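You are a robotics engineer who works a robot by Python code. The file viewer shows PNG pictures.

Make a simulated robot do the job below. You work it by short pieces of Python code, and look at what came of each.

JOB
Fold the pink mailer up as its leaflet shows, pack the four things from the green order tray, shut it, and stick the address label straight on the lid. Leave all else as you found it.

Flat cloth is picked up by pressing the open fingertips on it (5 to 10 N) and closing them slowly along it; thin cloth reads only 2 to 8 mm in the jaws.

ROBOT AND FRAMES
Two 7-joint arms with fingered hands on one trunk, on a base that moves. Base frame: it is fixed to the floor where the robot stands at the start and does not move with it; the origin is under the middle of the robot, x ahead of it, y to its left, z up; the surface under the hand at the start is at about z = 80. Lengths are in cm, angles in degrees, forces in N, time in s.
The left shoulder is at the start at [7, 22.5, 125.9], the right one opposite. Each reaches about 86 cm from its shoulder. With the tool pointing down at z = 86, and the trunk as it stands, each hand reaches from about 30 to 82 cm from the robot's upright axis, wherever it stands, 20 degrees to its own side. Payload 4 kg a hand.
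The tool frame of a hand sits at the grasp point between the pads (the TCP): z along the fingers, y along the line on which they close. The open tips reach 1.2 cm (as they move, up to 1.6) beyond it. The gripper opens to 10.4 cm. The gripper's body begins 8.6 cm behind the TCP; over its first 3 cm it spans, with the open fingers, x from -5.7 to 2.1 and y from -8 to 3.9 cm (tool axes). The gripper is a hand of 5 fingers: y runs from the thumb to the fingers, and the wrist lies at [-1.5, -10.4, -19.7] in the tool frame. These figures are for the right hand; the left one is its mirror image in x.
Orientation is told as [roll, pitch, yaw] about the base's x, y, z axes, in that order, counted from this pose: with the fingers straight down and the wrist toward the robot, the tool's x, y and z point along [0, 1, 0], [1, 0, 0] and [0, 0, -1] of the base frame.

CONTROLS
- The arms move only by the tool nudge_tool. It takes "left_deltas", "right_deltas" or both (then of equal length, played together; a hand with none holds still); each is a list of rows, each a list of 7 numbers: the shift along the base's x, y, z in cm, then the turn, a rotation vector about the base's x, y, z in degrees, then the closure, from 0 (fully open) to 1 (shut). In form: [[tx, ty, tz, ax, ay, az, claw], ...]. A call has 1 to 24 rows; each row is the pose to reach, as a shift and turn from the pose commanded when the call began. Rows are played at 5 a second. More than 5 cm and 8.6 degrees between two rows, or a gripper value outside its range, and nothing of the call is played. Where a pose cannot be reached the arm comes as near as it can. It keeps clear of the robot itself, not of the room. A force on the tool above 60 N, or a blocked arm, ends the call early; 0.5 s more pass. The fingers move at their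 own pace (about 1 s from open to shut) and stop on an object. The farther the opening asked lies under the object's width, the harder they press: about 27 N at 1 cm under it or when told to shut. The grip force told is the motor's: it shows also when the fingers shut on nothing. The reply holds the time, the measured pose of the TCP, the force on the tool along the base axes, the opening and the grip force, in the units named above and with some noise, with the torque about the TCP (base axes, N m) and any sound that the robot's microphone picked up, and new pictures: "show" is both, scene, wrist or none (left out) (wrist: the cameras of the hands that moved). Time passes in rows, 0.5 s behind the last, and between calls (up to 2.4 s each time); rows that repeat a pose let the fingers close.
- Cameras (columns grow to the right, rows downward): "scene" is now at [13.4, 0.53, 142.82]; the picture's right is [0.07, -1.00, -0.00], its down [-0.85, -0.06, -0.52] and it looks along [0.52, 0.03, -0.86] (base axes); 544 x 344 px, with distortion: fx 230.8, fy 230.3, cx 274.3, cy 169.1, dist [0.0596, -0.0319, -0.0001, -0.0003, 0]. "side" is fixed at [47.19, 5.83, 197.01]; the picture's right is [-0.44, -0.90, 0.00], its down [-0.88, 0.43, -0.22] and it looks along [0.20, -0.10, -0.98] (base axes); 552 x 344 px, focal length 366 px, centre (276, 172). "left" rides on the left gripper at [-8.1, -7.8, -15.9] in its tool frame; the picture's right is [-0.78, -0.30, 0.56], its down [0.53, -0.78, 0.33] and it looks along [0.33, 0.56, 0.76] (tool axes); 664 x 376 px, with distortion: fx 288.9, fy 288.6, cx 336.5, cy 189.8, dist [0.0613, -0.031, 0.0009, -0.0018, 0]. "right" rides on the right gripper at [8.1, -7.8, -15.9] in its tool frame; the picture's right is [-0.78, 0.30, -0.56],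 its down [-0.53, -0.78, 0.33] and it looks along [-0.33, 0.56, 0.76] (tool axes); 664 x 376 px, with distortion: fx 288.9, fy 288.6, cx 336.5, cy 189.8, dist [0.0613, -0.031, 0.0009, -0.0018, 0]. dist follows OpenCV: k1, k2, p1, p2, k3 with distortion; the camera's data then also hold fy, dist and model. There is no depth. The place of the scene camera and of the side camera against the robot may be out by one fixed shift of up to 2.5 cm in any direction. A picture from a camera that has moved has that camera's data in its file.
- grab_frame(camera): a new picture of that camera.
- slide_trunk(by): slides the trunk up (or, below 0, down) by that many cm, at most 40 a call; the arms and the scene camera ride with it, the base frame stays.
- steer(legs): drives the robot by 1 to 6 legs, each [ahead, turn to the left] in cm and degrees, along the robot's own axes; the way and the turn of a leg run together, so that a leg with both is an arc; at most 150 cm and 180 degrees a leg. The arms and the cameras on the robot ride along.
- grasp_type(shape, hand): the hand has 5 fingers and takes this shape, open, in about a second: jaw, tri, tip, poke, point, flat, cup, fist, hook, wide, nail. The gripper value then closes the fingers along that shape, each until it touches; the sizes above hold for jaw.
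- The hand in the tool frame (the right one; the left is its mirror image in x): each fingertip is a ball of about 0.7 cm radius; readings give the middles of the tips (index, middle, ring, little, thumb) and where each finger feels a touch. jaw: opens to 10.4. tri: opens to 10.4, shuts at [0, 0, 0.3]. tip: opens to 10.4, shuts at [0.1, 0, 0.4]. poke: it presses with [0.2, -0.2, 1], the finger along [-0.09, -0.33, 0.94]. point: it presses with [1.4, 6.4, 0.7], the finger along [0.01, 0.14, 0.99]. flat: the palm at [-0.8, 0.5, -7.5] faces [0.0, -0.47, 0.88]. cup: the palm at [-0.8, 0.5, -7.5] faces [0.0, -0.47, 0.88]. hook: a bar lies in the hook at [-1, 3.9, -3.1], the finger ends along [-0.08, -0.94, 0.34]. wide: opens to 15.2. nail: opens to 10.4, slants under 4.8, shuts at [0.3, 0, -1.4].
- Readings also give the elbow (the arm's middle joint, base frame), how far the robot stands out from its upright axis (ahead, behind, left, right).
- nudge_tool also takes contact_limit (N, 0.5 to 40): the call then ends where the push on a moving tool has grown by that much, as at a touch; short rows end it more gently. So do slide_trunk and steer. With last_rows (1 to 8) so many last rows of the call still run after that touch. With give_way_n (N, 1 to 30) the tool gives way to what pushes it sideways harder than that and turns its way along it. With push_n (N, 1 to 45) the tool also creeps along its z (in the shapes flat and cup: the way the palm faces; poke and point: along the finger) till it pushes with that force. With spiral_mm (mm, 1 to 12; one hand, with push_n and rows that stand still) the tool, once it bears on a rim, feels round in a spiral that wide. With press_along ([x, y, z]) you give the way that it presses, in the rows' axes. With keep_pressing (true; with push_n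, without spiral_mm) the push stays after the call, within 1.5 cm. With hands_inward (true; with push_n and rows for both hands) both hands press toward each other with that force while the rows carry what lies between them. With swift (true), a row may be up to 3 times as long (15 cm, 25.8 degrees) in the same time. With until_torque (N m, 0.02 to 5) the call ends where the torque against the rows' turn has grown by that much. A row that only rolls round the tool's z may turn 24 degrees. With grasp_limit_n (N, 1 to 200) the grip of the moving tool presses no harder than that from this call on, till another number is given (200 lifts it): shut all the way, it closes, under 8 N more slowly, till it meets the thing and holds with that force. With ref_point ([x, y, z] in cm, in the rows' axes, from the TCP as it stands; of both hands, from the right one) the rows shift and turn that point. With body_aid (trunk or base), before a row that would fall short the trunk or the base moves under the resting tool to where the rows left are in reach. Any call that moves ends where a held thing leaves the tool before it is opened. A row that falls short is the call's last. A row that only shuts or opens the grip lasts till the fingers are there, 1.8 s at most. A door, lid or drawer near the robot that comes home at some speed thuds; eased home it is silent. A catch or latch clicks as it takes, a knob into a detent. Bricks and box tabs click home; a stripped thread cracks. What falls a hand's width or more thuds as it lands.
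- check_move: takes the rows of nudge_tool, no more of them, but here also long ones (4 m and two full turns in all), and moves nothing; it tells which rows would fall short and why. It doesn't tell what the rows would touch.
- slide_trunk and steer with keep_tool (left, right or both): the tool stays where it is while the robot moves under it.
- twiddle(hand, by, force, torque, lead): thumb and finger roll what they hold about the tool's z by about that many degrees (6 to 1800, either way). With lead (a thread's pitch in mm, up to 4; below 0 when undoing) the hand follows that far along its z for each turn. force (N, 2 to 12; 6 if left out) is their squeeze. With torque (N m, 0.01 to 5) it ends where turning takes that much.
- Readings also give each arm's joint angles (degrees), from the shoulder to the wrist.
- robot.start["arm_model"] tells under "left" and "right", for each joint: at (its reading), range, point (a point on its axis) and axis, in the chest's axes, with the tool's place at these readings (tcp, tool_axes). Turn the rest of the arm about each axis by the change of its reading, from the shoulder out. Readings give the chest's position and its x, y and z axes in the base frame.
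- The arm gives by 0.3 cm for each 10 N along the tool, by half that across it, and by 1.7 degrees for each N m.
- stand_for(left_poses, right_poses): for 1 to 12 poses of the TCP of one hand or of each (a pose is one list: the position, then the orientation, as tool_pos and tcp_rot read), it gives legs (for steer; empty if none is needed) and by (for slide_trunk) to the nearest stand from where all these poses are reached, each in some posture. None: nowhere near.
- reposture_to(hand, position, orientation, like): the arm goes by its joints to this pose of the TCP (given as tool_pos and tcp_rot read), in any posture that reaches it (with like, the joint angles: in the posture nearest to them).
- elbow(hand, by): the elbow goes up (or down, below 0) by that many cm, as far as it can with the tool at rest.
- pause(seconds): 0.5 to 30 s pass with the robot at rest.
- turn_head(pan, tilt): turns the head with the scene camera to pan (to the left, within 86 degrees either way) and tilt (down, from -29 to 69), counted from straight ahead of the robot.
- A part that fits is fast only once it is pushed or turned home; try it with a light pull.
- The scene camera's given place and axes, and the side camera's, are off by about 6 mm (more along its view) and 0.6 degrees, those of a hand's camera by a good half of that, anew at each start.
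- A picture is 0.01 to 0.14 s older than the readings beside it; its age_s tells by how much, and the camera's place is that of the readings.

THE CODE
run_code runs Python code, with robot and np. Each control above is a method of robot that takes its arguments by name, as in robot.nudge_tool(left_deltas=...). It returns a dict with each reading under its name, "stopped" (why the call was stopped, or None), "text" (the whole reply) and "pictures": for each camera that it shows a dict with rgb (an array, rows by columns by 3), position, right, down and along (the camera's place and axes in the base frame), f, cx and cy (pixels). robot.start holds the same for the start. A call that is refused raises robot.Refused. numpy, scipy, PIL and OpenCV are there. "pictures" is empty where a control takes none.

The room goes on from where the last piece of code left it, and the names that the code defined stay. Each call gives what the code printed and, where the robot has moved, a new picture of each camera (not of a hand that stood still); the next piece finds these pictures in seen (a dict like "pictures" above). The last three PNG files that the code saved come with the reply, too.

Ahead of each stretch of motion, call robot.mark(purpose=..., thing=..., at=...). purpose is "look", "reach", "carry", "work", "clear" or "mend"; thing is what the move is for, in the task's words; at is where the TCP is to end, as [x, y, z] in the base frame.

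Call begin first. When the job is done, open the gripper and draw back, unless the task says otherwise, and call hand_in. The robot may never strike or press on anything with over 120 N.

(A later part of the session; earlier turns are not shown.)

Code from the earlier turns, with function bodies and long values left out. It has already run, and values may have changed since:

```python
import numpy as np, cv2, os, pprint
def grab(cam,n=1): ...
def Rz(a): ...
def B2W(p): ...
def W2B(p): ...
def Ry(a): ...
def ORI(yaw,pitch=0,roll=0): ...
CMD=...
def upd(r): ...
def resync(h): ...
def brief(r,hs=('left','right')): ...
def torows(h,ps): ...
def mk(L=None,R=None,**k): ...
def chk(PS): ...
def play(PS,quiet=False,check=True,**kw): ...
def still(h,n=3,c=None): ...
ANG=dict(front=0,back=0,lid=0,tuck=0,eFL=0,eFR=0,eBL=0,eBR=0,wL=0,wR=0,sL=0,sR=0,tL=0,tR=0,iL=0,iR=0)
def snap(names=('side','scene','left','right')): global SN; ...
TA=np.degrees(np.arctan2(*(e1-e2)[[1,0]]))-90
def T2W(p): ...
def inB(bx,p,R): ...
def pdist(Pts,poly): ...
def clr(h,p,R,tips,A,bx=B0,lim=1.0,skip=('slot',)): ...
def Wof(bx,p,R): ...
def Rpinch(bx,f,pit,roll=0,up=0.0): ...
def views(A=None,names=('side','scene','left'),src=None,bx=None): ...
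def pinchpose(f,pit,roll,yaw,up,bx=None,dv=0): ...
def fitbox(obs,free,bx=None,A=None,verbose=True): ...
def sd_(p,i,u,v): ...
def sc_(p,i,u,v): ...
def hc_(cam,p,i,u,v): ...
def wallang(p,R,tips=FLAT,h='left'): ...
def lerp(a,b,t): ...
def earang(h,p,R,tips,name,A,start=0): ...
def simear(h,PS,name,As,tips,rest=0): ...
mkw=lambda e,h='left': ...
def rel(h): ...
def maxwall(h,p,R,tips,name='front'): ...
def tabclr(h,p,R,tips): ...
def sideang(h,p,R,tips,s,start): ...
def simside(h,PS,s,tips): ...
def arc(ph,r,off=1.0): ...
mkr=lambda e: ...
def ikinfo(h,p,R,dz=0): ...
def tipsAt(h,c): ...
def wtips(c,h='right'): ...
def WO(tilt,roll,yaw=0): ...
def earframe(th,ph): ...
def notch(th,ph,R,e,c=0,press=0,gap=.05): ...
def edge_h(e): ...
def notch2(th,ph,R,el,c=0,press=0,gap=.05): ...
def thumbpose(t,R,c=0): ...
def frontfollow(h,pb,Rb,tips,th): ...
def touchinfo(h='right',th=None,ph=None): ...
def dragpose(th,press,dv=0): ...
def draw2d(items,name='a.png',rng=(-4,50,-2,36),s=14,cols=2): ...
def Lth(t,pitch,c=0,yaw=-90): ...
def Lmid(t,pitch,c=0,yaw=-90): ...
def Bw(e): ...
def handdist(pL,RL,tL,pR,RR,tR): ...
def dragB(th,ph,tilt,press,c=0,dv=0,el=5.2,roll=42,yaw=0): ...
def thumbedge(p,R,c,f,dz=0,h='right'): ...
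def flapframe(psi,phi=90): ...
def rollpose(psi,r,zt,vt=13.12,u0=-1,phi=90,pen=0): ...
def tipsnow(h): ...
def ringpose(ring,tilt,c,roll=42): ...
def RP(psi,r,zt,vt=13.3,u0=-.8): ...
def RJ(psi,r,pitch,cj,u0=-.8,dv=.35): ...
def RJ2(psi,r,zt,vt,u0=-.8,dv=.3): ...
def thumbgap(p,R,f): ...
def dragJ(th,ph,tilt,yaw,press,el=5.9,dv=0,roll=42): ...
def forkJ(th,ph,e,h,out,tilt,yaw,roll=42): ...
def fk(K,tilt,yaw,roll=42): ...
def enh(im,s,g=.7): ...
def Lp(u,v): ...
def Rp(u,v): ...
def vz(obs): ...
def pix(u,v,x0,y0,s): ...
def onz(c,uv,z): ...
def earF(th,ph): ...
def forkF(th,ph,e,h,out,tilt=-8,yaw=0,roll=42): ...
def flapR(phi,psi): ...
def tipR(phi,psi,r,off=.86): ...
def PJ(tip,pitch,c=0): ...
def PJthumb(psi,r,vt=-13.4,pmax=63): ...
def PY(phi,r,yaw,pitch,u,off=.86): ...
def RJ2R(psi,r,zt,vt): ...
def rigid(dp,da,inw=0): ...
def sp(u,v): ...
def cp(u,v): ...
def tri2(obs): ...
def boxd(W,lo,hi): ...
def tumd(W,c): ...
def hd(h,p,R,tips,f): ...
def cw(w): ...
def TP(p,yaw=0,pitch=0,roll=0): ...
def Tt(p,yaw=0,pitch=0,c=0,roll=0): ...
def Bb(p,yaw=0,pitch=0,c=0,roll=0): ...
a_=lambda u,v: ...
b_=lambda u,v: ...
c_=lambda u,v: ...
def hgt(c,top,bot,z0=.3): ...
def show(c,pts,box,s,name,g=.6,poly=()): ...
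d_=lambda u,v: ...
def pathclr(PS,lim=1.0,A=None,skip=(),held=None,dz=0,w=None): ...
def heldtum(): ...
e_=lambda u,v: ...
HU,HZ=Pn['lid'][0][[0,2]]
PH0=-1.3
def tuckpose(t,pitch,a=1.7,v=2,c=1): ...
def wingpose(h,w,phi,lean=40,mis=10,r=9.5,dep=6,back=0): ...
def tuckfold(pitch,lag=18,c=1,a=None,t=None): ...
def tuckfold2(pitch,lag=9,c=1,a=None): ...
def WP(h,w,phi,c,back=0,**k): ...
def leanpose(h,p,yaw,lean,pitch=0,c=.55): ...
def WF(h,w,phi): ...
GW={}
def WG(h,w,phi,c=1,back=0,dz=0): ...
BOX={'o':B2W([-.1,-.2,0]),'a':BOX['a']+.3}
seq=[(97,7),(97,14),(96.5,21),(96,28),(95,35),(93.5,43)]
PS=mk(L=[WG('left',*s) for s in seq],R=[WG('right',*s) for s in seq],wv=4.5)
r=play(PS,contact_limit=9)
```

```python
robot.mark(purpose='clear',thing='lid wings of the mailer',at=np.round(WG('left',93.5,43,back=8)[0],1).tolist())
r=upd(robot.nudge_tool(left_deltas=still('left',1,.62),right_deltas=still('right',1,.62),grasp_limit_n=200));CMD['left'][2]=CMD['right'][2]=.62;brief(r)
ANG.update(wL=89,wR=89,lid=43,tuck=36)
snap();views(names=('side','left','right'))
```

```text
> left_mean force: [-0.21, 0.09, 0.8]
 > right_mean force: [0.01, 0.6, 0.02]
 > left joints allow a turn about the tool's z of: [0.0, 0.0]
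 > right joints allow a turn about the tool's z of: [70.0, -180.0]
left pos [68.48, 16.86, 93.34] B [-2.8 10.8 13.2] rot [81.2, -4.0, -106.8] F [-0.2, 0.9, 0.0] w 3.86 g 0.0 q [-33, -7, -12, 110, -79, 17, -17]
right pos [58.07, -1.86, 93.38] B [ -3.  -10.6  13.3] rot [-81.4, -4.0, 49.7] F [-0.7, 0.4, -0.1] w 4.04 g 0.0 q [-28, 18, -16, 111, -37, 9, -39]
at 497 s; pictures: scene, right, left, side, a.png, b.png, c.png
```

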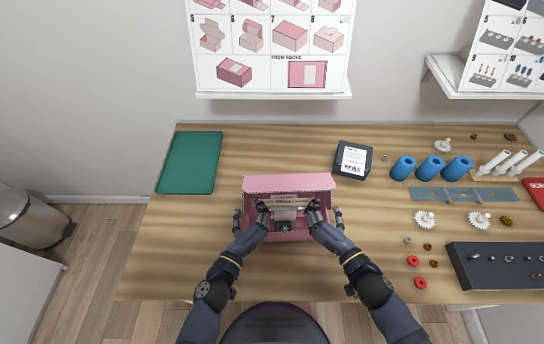

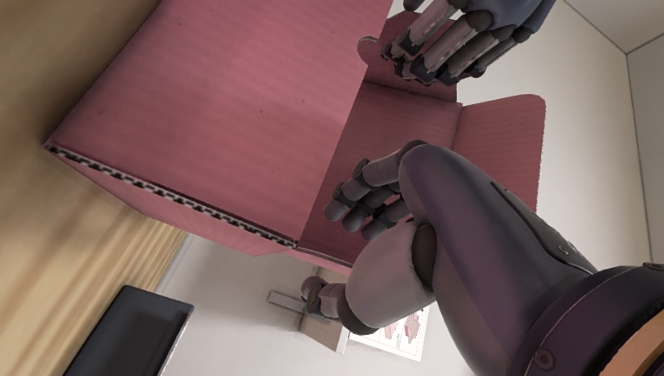

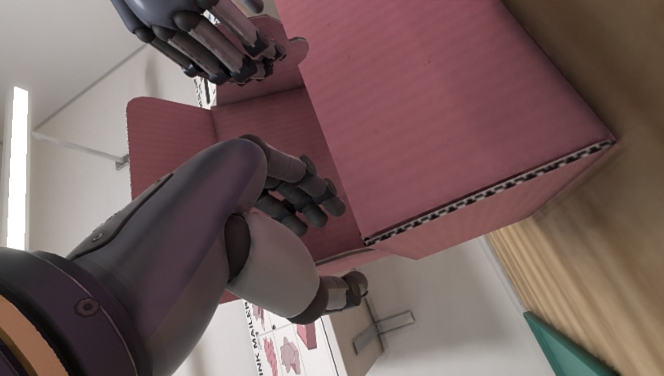

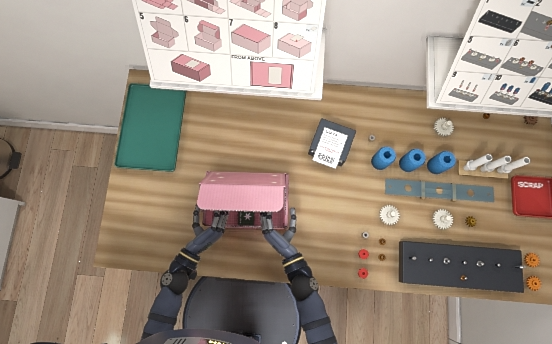

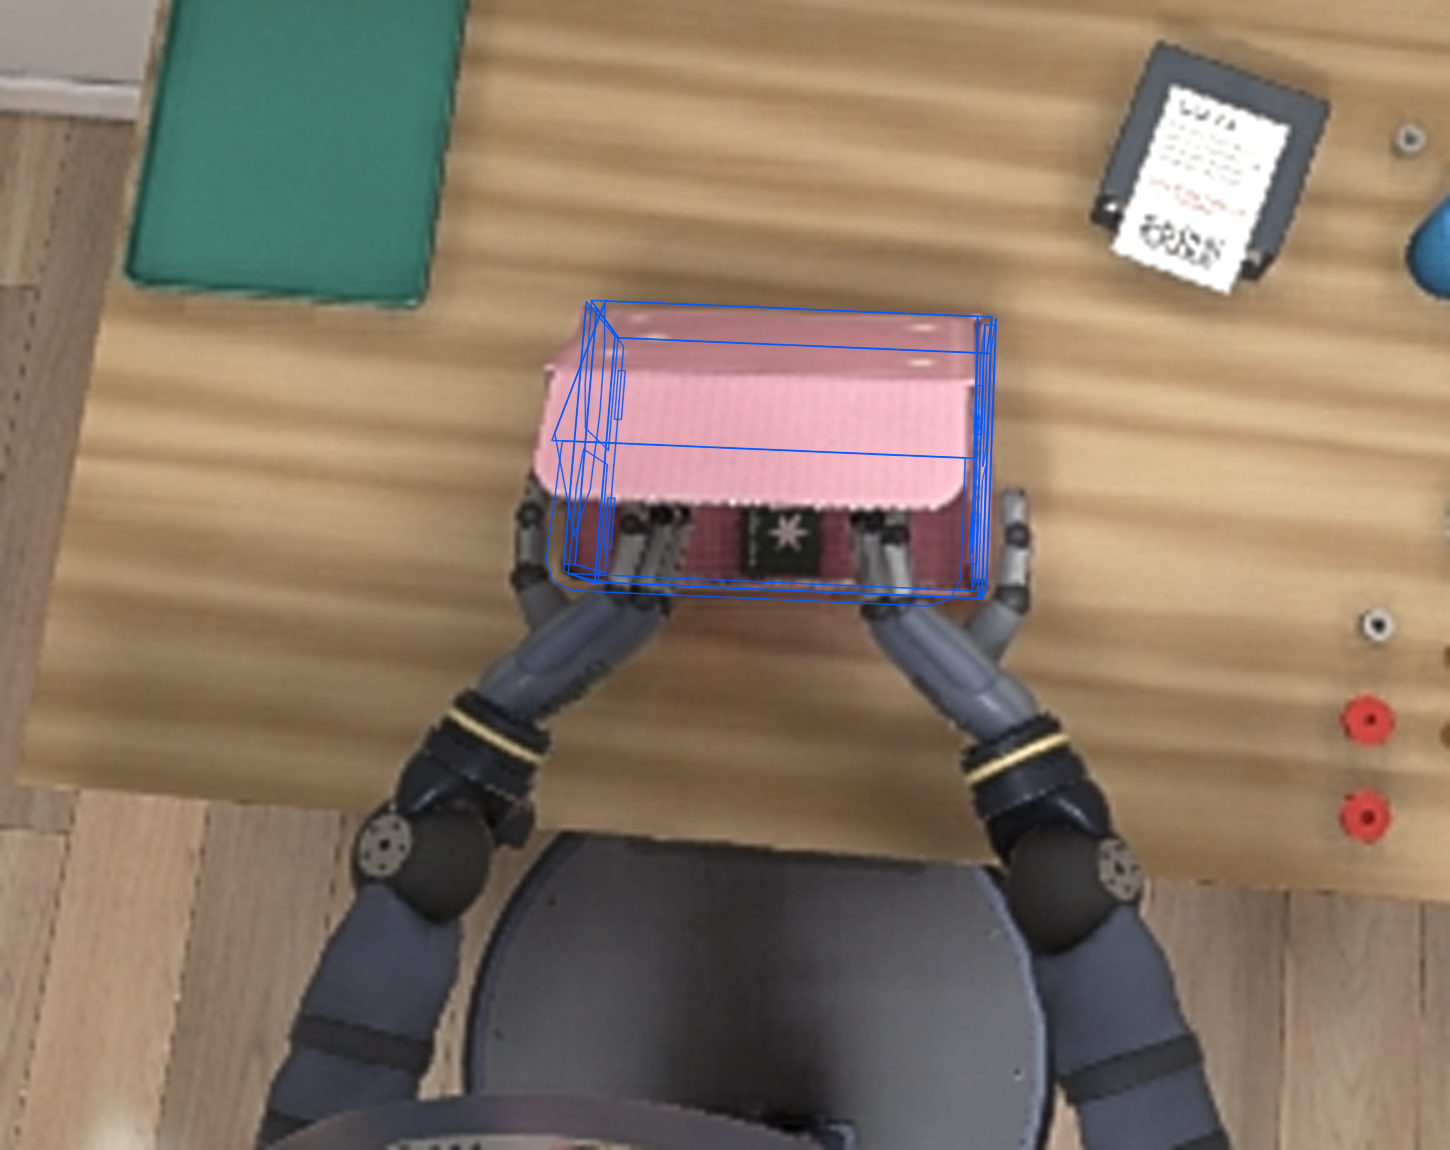

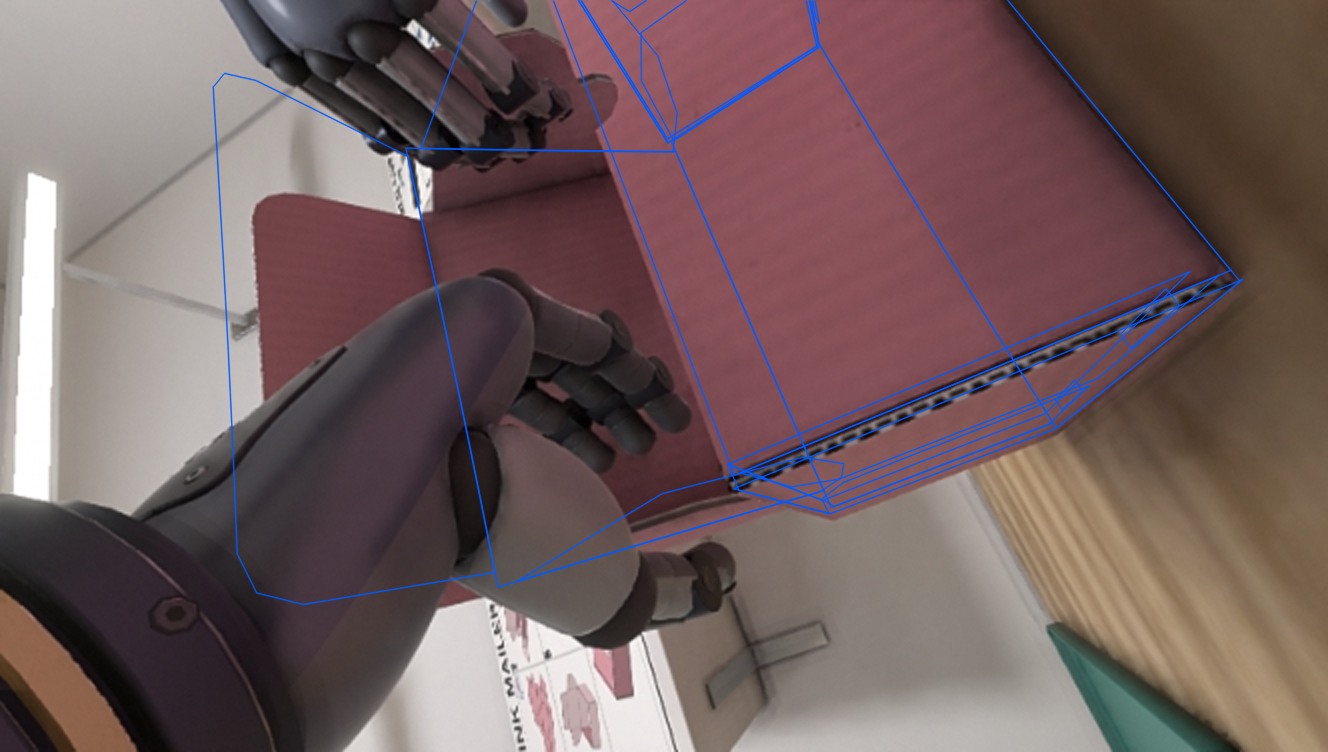

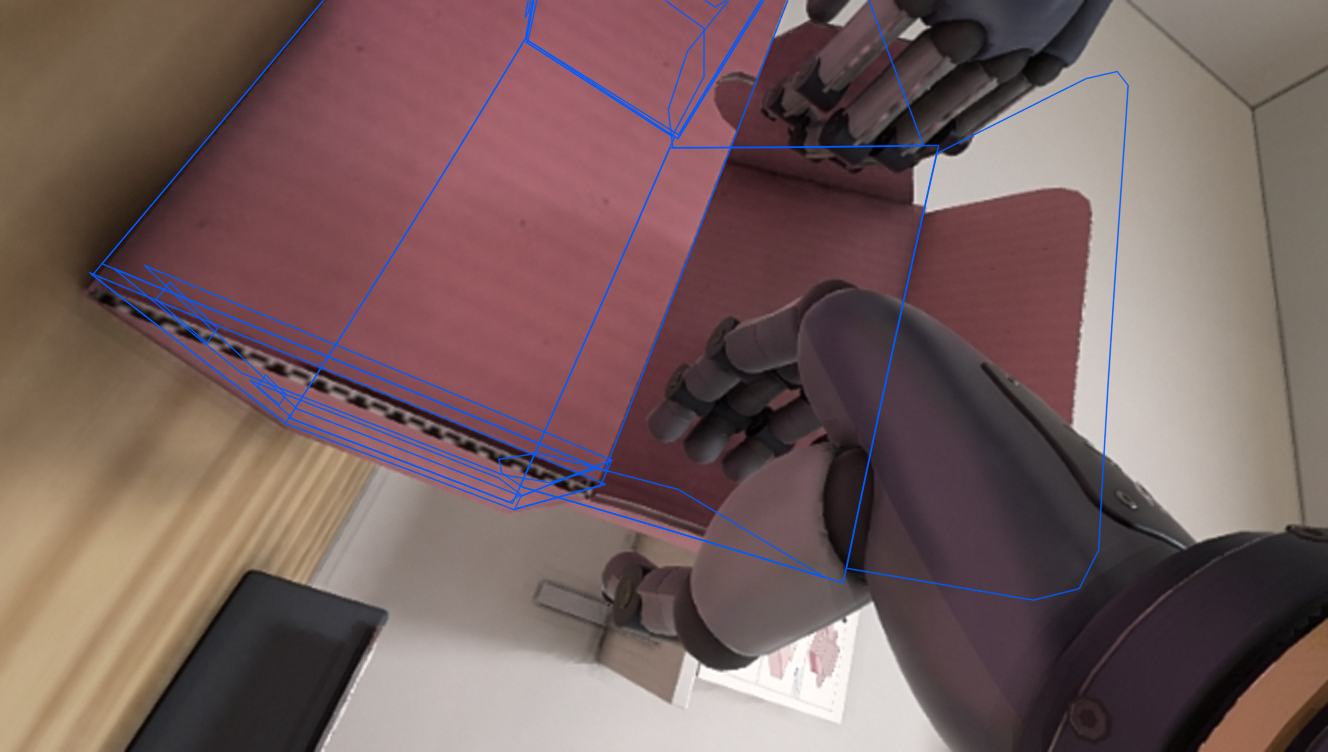

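```python
ANG.update(lid=26)
obs=[sd_('lid',2,546,367),sd_('lid',3,978,383),hc_('left','lid',3,428,216),hc_('right','lid',2,922,210),hc_('left','floor',1,1226,284),hc_('right','floor',0,98,285),hc_('left','floor',2,1062,432),hc_('right','floor',3,293,428),hc_('right','tuck',4,1086,200),hc_('left','tuck',5,256,208)]
b,a=fitbox(obs,['x','y','a','lid','tuck'])
a.update(wL=87,wR=87)
views(a,names=('scene','left','right'),bx=b)
```

```text
T [ 23.63 -45.78   0.1 ] yaw-TA 2.7 {} {'lid': np.float64(27.0), 'tuck': np.float64(36.7)} res [0.2 0.3 0.3 0.4 0.2 0.1 0.2 0.4 0.2 0.1]
at 497 s; pictures: a.png, b.png, c.png
```

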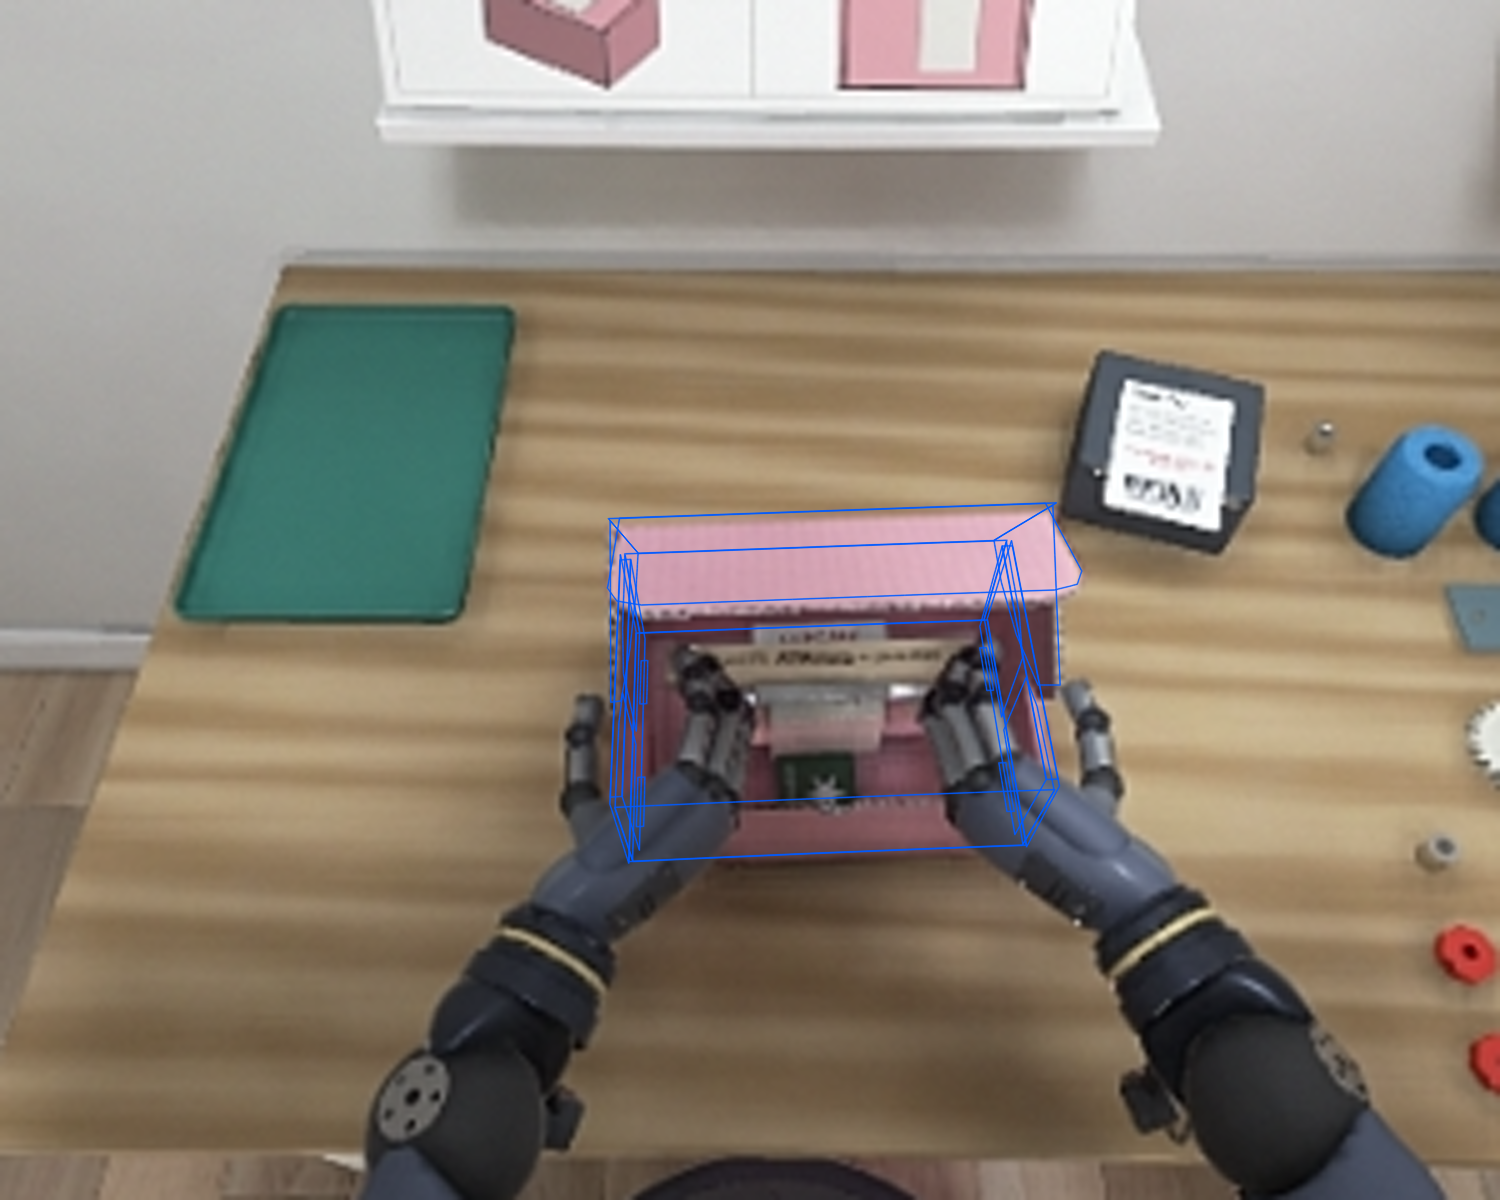

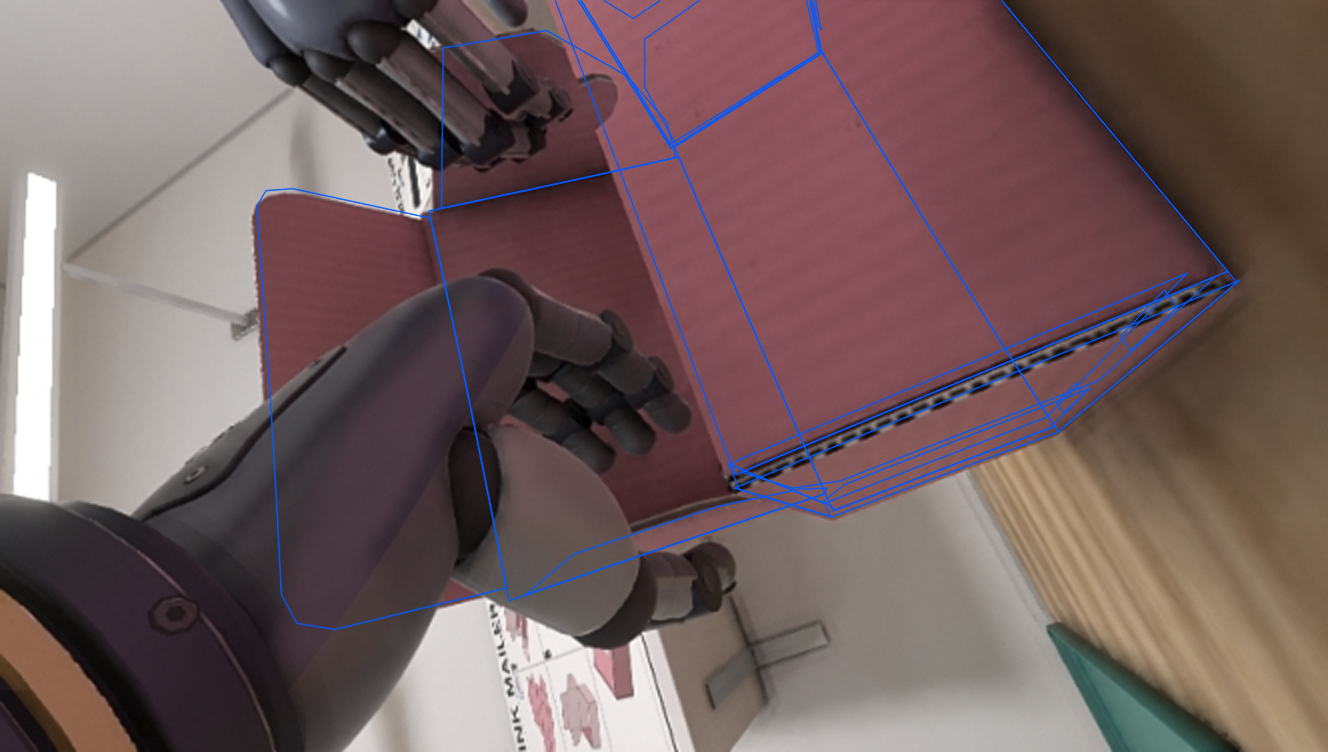

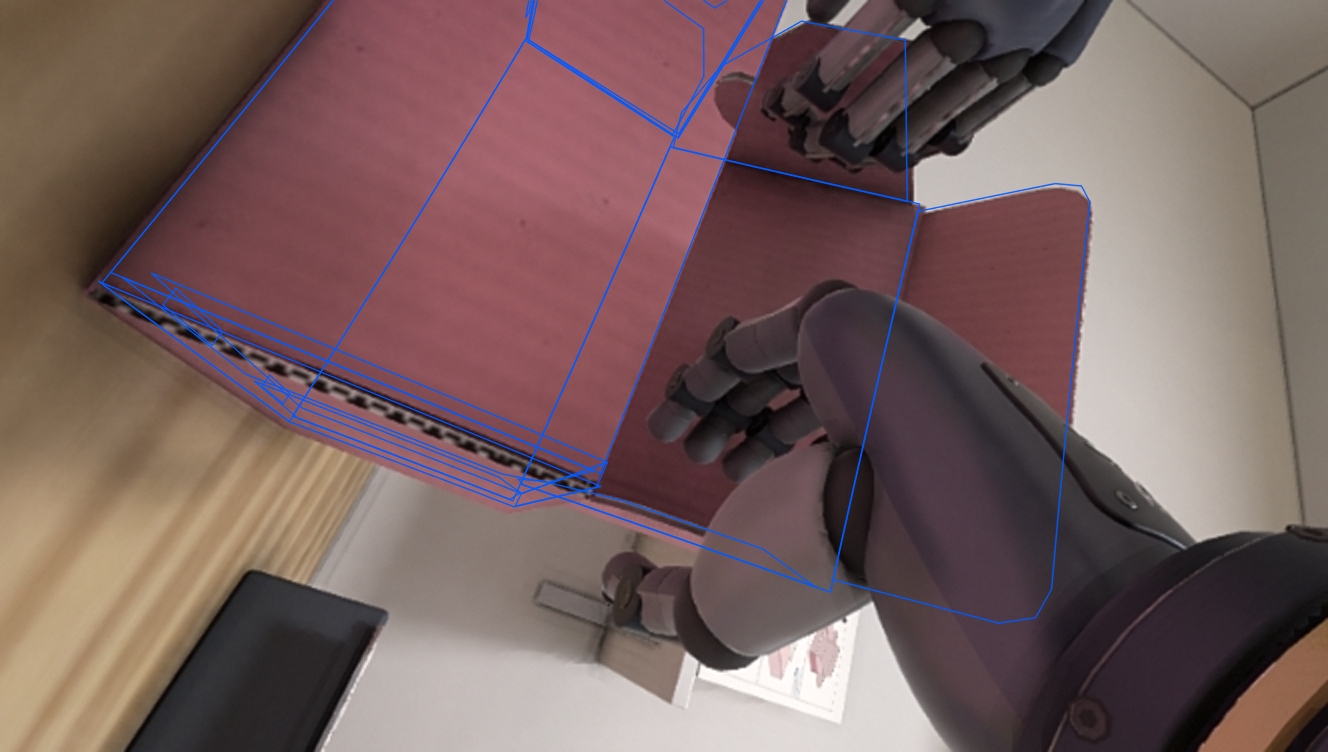

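```python
BOX={'o':T2W([23.5,-45.8,.1]),'a':TA+2.3};ANG.update(lid=27,tuck=36.5,wL=89,wR=89)
def tuckpt(phi,t,a,off=0):
    p1=np.radians(phi+PH0);p2=np.radians(phi+PH0+t)
    C=np.array([HU-15.25*np.sin(p1),HZ+15.25*np.cos(p1)]);d=np.array([-np.sin(p2),np.cos(p2)]);n=np.array([np.cos(p2),np.sin(p2)])
    return C+a*d+off*n,d,n
CT=.3;MID=np.array([1.07,0,0.36])+[0,tipsAt('left',CT)[1][1],0]
def TK(phi,t,a,gap=0,yaw=-12,pitch=58,v=1.0):
    q,d,n=tuckpt(phi,t,a,.84+gap);R=ORI(yaw,pitch);tips=tipsAt('left',CT)
    n3=np.array([n[0],0,n[1]]);sup=min((R@(x-tips[1]))@n3 for x in tips[:4])
    return np.array([q[0],v,q[1]])-sup*n3-R@tips[1],R,CT
STK=[(27,36.5,6.6),(36,39,6.6),(43,46,6.55),(46,58,6.45),(47,75,6.25),(48,92,6.05),(49,110,5.8),(57,110,5.7),(66,110,5.6)]
for s in STK:
    p,R,c=TK(*s);print(s,p.round(1),(p+R@[1.5,-10.4,-19.7]).round(0),clr('left',p,R,tipsAt('left',c),{'lid':s[0],'tuck':s[1]},lim=1.2),ikinfo('left',*inB(BOX,p,R)))
def BS(gap=0,z=8.2,v=-1.5,roll=-8):
    return np.array([9.0+gap,v,z]),ORI(87,0,roll),0.0
for roll in(-8,8):
    p,R,c=BS(roll=roll);print(roll,(p+R@[-1.5,-10.4,-19.7]).round(0),(tipsAt('right',0)@R.T+p).round(1)[[0,4]],clr('right',p,R,tipsAt('right',0),{},lim=2),ikinfo('right',*inB(BOX,p,R)))
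```

```text
(27, 36.5, 6.6) [-6.5  0.5 24.7] [-28.   7.  26.] {'tuck': (-0.1, 'index')} ([-9, 15, -61, 120, -88, -52, 79], 24)
(36, 39, 6.6) [-9.3  0.5 22.2] [-31.   7.  24.] {'tuck': (-0.2, 'index')} ([-8, 19, -68, 117, -92, -59, 85], 26)
(43, 46, 6.55) [-11.2   0.5  19.4] [-33.   7.  21.] {'tuck': (-0.2, 'index')} ([-5, 20, -75, 113, -95, -66, 91], 31)
(46, 58, 6.45) [-11.8   0.5  17. ] [-33.   7.  19.] {'tuck': (-0.2, 'middle')} ([-4, 21, -77, 108, -96, -69, 95], 35)
(47, 75, 6.25) [-11.3   0.5  15. ] [-33.   7.  17.] {'tuck': (-0.2, 'middle')} ([-4, 20, -76, 104, -97, -68, 99], 40)
(48, 92, 6.05) [-10.3   0.5  13.3] [-32.   7.  15.] {'tuck': (-0.2, 'middle')} ([-7, 18, -71, 100, -101, -64, 103], 41)
(49, 110, 5.8) [-8.8  0.5 12. ] [-30.   7.  14.] {'tuck': (-0.2, 'middle')} ([-5, 17, -70, 97, -101, -63, 106], 40)
(57, 110, 5.7) [-9.4  0.5 10.1] [-31.   7.  12.] {'tuck': (-0.2, 'ring')} ([-6, 16, -69, 92, -104, -63, 110], 39)
(66, 110, 5.6) [-9.8  0.5  7.8] [-31.   7.   9.] {'front': (0.1, 'index'), 'tuck': (-0.1, 'ring')} ([-4, 16, -72, 87, -104, -67, 113], 38)
-8 [  7. -12.  28.] [[ 8.7  4.3  7.8]
 [ 8.7 -7.4  8. ]] {'back': (-1.0, 'thumb'), 'lid': (-1.0, 'thumb'), 'tuck': (-0.5, 'cam'), 'wR': (1.2, 'cam')} ([25, -1, -13, 75, 39, -83, -78], 22)
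8 [ 13. -12.  27.] [[ 8.6  4.3  8. ]
 [ 8.6 -7.4  8. ]] {'back': (-0.4, 'thumb'), 'lid': (-0.4, 'thumb'), 'tuck': (-0.0, 'cam'), 'wR': (0.8, 'cam')} ([36, -2, -12, 57, 43, -91, -74], 20)
at 497 s; pictures: none, as the robot has not moved
```

```python
def BS(gap=0,z=7.5,v=-3,roll=22):
    return np.array([8.95+gap,v,z]),ORI(87,0,roll),0.0
p,R,c=BS();print((p+R@[-1.5,-10.4,-19.7]).round(0),(tipsAt('right',0)@R.T+p).round(1)[[0,4]],clr('right',p,R,tipsAt('right',0),{},lim=3),ikinfo('right',*inB(BOX,p,R)))
resync('left');resync('right')
def backoff(h,s,c,dz=0):
    p,R,_=CMD[h];return (p-s*R[:,2]+[0,0,dz],R,c)
VK=-0.3
TLs=[backoff('left',4,.6,.2),backoff('left',8,.55,.8),leanpose('left',[-13.5,7,18],-48,52,38,.42),(*inB(BOX,[-11,1.5,24],ORI(-16,58,-6)),CT),*Bw([TK(27,36.5,6.9,gap=1.8,v=VK),TK(27,36.5,6.6,gap=.5,v=VK)])]
TRs=[backoff('right',4,.6,.2),backoff('right',8.5,.55,.8),leanpose('right',[-10,17,17],-82,55,0,.45),leanpose('right',[-1,20,18],-88,22,0,.3),leanpose('right',[9.5,17,17.5],-88,-8,0,.15),(*inB(BOX,[12,-8,12.5],ORI(87,0,20)),0.0),*Bw([BS(1.3,8.5),BS(.25)])]
PS=mk(L=TLs,R=TRs,wv=8);pathclr(PS,1.6);chk(PS)
full={'left':TLs+Bw([TK(*s,v=VK) for s in STK])}
r=robot.check_move(left_deltas=torows('left',full['left']));print(r['text'][:400])
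```

```text
[ 17. -14.  25.] [[ 8.6  2.8  7.4]
 [ 8.5 -8.9  7.3]] {'back': (-0.4, 'thumb'), 'lid': (0.2, 'thumb'), 'eBR': (2.2, 'thumb'), 'wR': (2.2, 'thumb'), 'sR': (2.5, 'thumb'), 'tR': (2.8, 'thumb'), 'iR': (2.0, 'thumb')} ([50, -2, -14, 29, 50, -92, -77], 20)
left 20 {'wL': (1.0, 'thumb', 0), 'tuck': (0.4, 'index', 17)}
right 20 {'wR': (1.4, 'thumb', 0), 'lid': (0.4, 'thumb', 19), 'shelf': (-0.1, 'wrist', 16), 'back': (-0.2, 'thumb', 19)}
20 rows: every row is in reach
every row is in reach
left fingertips at the last pose, as now bent (base frame): [[57.7, 8.4, 89.9], [58.9, 9.7, 90.0], [59.6, 11.1, 90.2], [60.0, 13.0, 91.0], [55.8, 10.8, 85.3]]
at 497 s; pictures: scene, side
```

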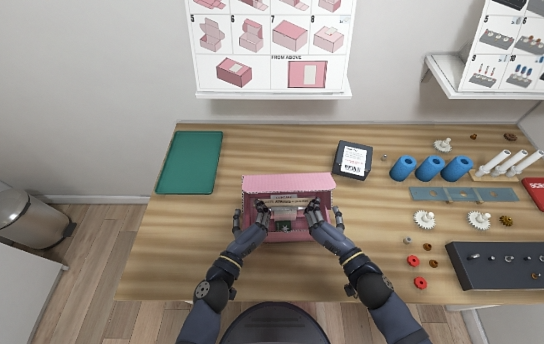

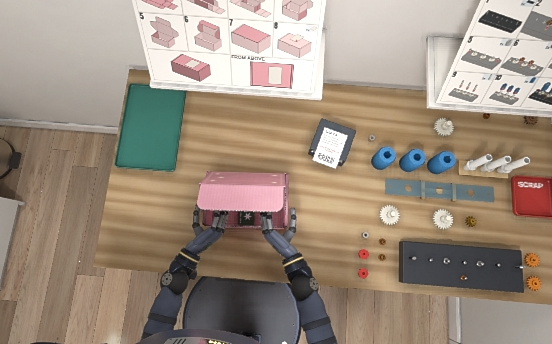

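```python
def BS(gap=0,z=7.5,v=-3.5,roll=14):
    return np.array([9.35+gap,v,z]),ORI(87,0,roll),0.0
TRs=[backoff('right',4,.6,.2),backoff('right',8.5,.55,.8),leanpose('right',[-10,17,17],-82,55,0,.45),leanpose('right',[-1,20,18],-88,22,0,.3),leanpose('right',[9,18,17],-88,-2,0,.15),(*inB(BOX,[11.6,-10,12.5],ORI(87,0,10)),0.0),*Bw([BS(1.3,8.5),BS(.3)])]
TLs[-1]=Bw([TK(27,36.5,6.6,gap=.9,v=VK)])[0];TLs[-2]=Bw([TK(27,36.5,7.3,gap=2.3,v=VK)])[0]
PS=mk(L=TLs,R=TRs,wv=7.5);pathclr(PS,2.2)
robot.mark(purpose='reach',thing='tuck flap of the mailer',at=np.round(TLs[-1][0],1).tolist())
r=play(PS)
snap();views(names=('side','left','right'))
```

```text
left 20 {'wL': (1.1, 'thumb', 0), 'tuck': (0.8, 'index', 17)}
right 20 {'wR': (1.4, 'thumb', 0), 'lid': (0.5, 'thumb', 19), 'disp': (2.0, 'thumb', 15), 'back': (0.3, 'thumb', 19), 'sR': (2.0, 'thumb', 17), 'tuck': (1.9, 'cam', 19), 'iR': (1.9, 'thumb', 19)}
20 rows: every row is in reach
 > left joints allow a turn about the tool's z of: [80.0, -30.0]
 > right joints allow a turn about the tool's z of: [140.0, -10.0]
left pos [60.08, 8.23, 105.49] B [-6.1 -0.8 25.4] rot [0.3, -58.2, -40.3] F [0.4, -0.5, -0.1] w 7.52 g 0.0 q [-23, 3, -48, 119, 82, 34, -103]
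right pos [72.96, -1.66, 87.64] B [ 9.9 -3.5  7.5] rot [13.9, 0.1, 58.9] F [0.4, -0.4, -0.2] w 9.8 g 0.1 q [54, 14, -62, 44, 94, -73, -70]
at 504 s; pictures: scene, right, left, side, a.png, b.png, c.png
```

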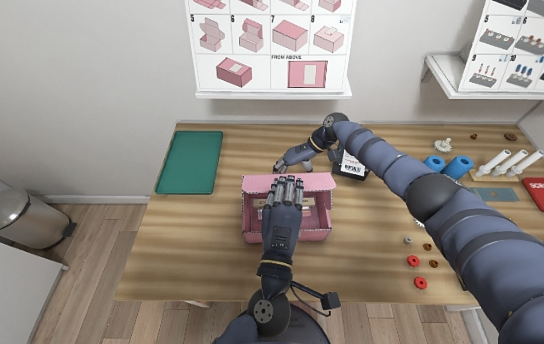

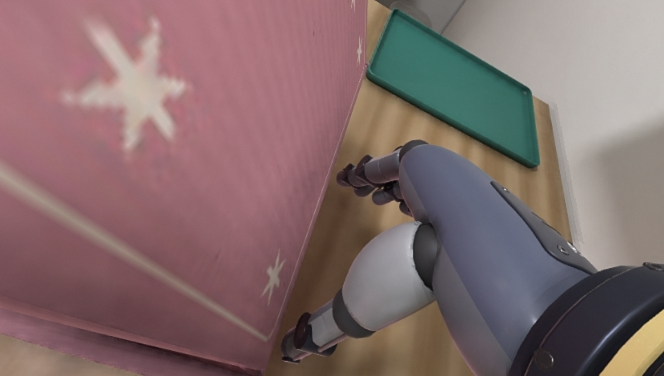

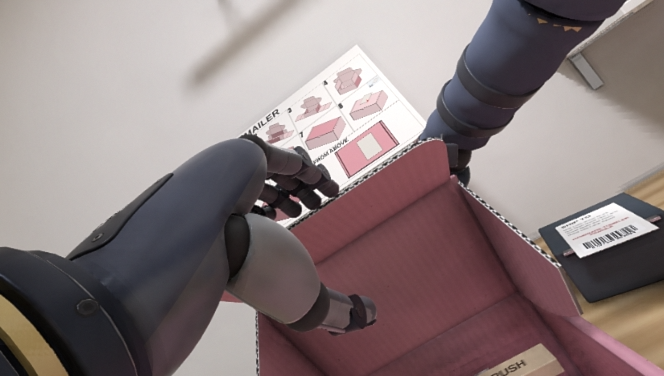

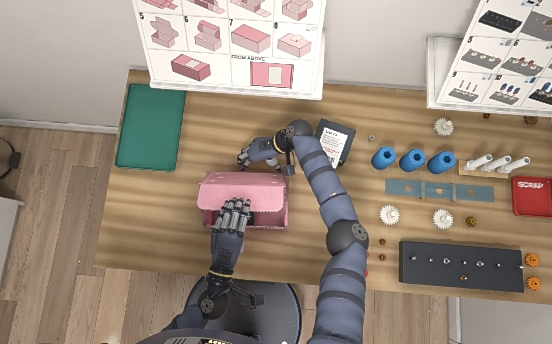

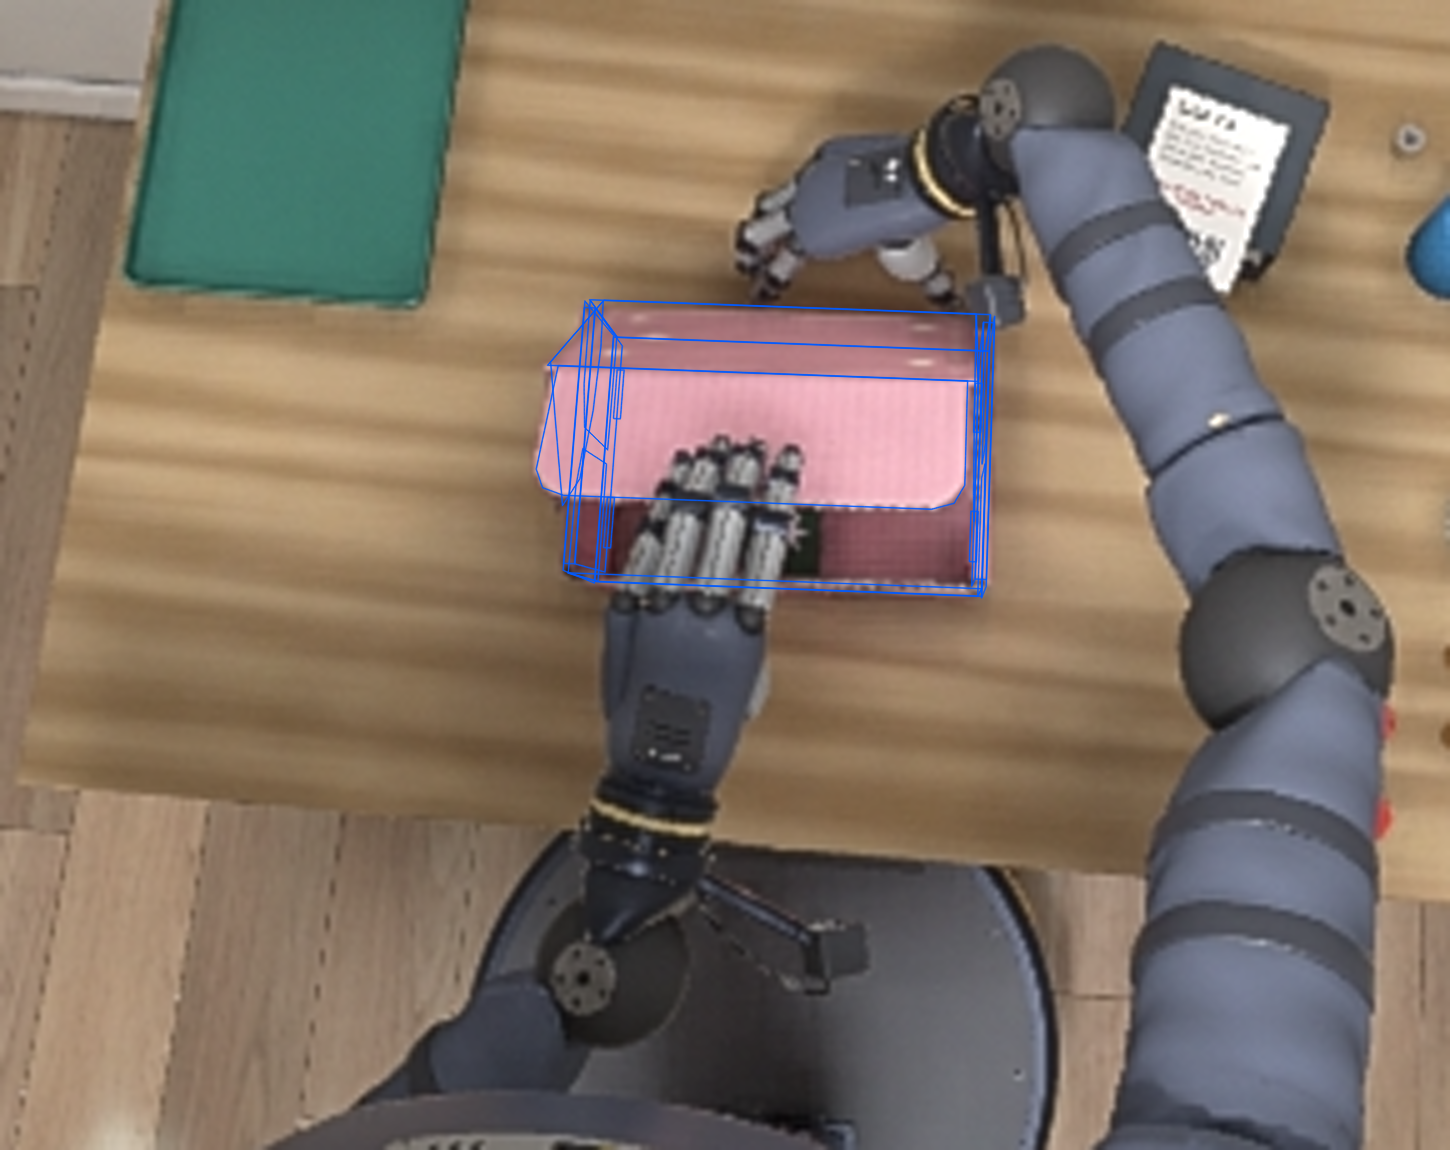

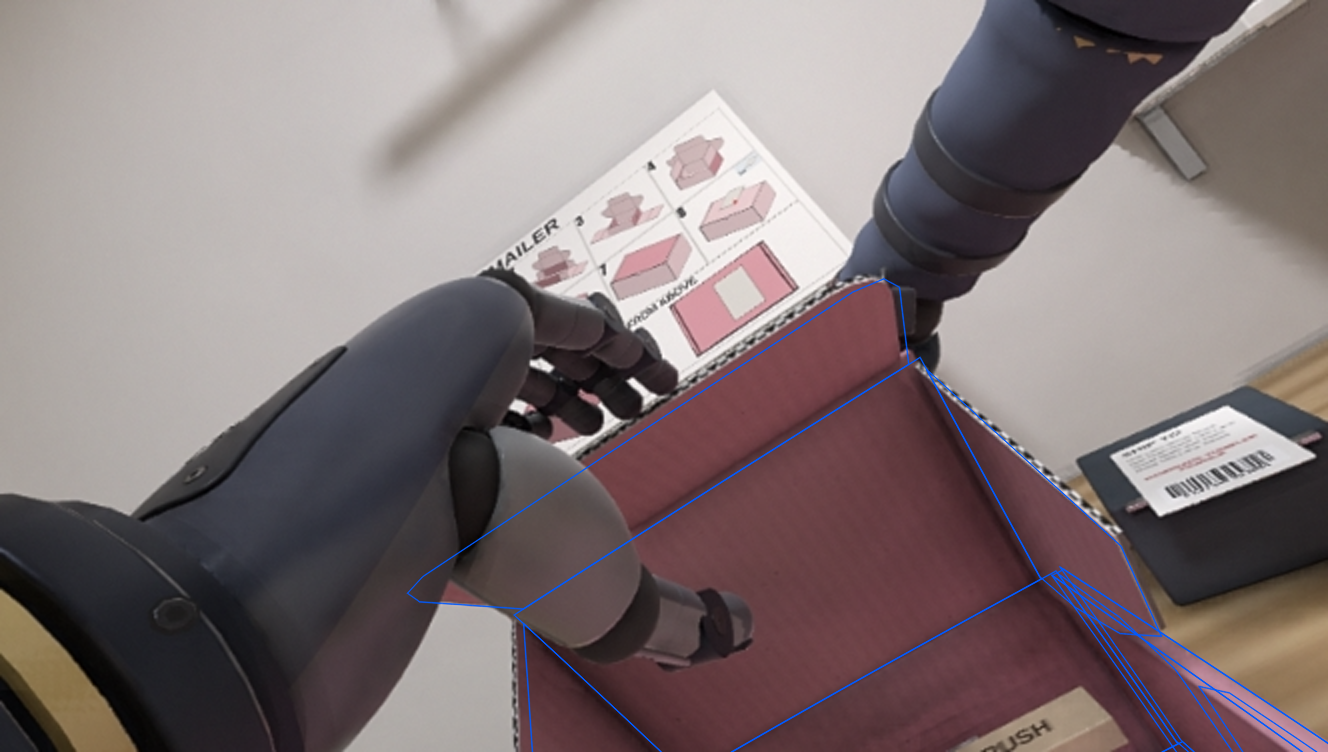

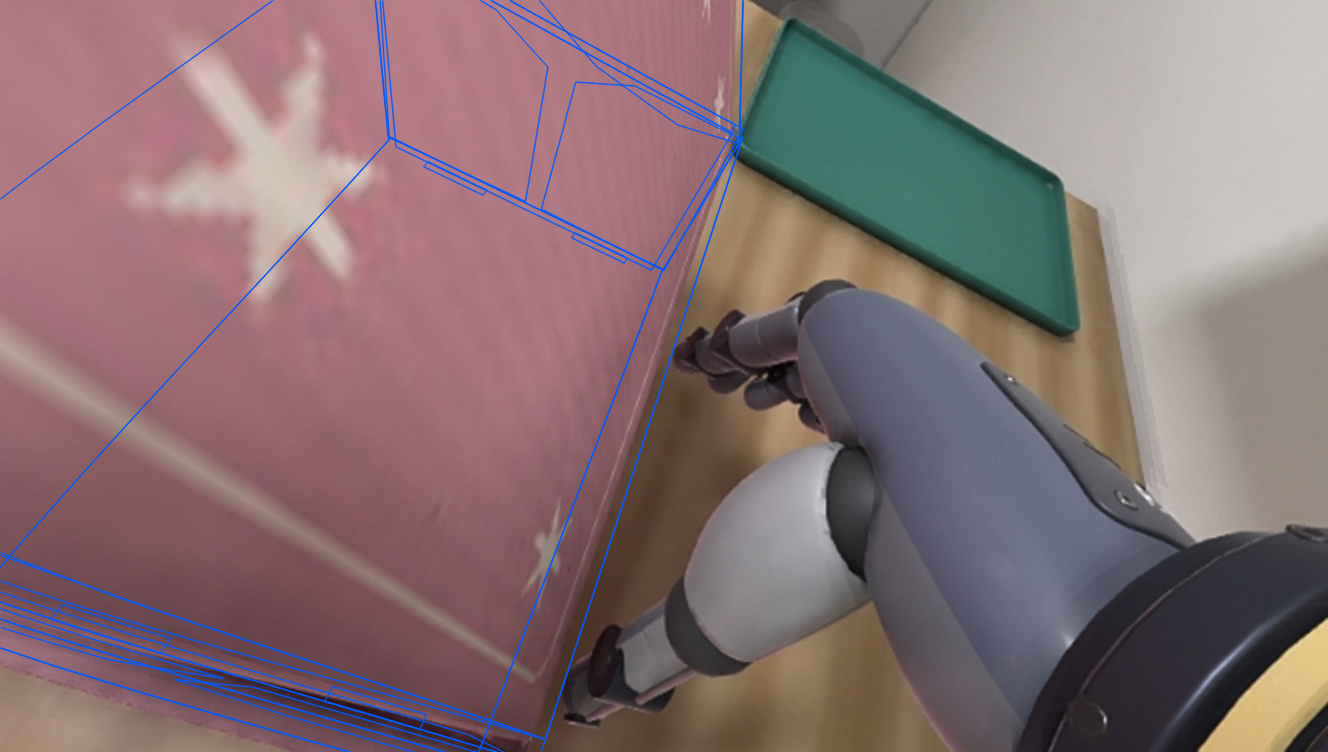

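```python
LLAB2=grab('left',4)
pr,Rr,_=CMD['right'];pr2=pr+Rz(BOX['a'])@[-.75,0,0]
PS=mk(L=Bw([TK(*s,v=VK) for s in STK[:5]]),v=1.2)
n=len(PS['left']);PS['right']=[(pr+(pr2-pr)*min(1,(i+1)/3),Rr,0) for i in range(n)]
robot.mark(purpose='work',thing='tuck flap of the mailer',at=B2W(TK(*STK[-1],v=VK)[0]).round(1).tolist())
r=play(PS)
touchinfo('left')
snap();views({'lid':47,'tuck':75},names=('side','left','scene'))
```

```text
12 rows: every row is in reach
 > left_touch: [-, [1.5, 4.49, 1.2], -, -, -]
 > right_touch: [-, -, -, -, [0.7, -5.91, 0.28]]
 > left joints allow a turn about the tool's z of: [40.0, -50.0]
 > right joints allow a turn about the tool's z of: [180.0, -20.0]
left pos [55.25, 10.53, 95.26] B [-11.5  -1.1  15.2] rot [0.3, -58.6, -40.5] F [-1.5, 0.2, 3.6] w 7.5 g 0.0 q [-21, 11, -57, 102, 64, 50, -75]
right pos [72.16, -1.37, 87.72] B [ 9.  -3.6  7.6] rot [13.8, 0.1, 59.0] F [0.6, -0.4, -0.6] w 9.42 g 0.0 q [53, 15, -63, 47, 93, -73, -68]
middle [1.5, 4.49, 1.2] box [-7.88 -0.33 18.37] 
F box [-1.4 -0.5  3.6]
at 510 s; pictures: scene, right, left, side, a.png, b.png, c.png
```

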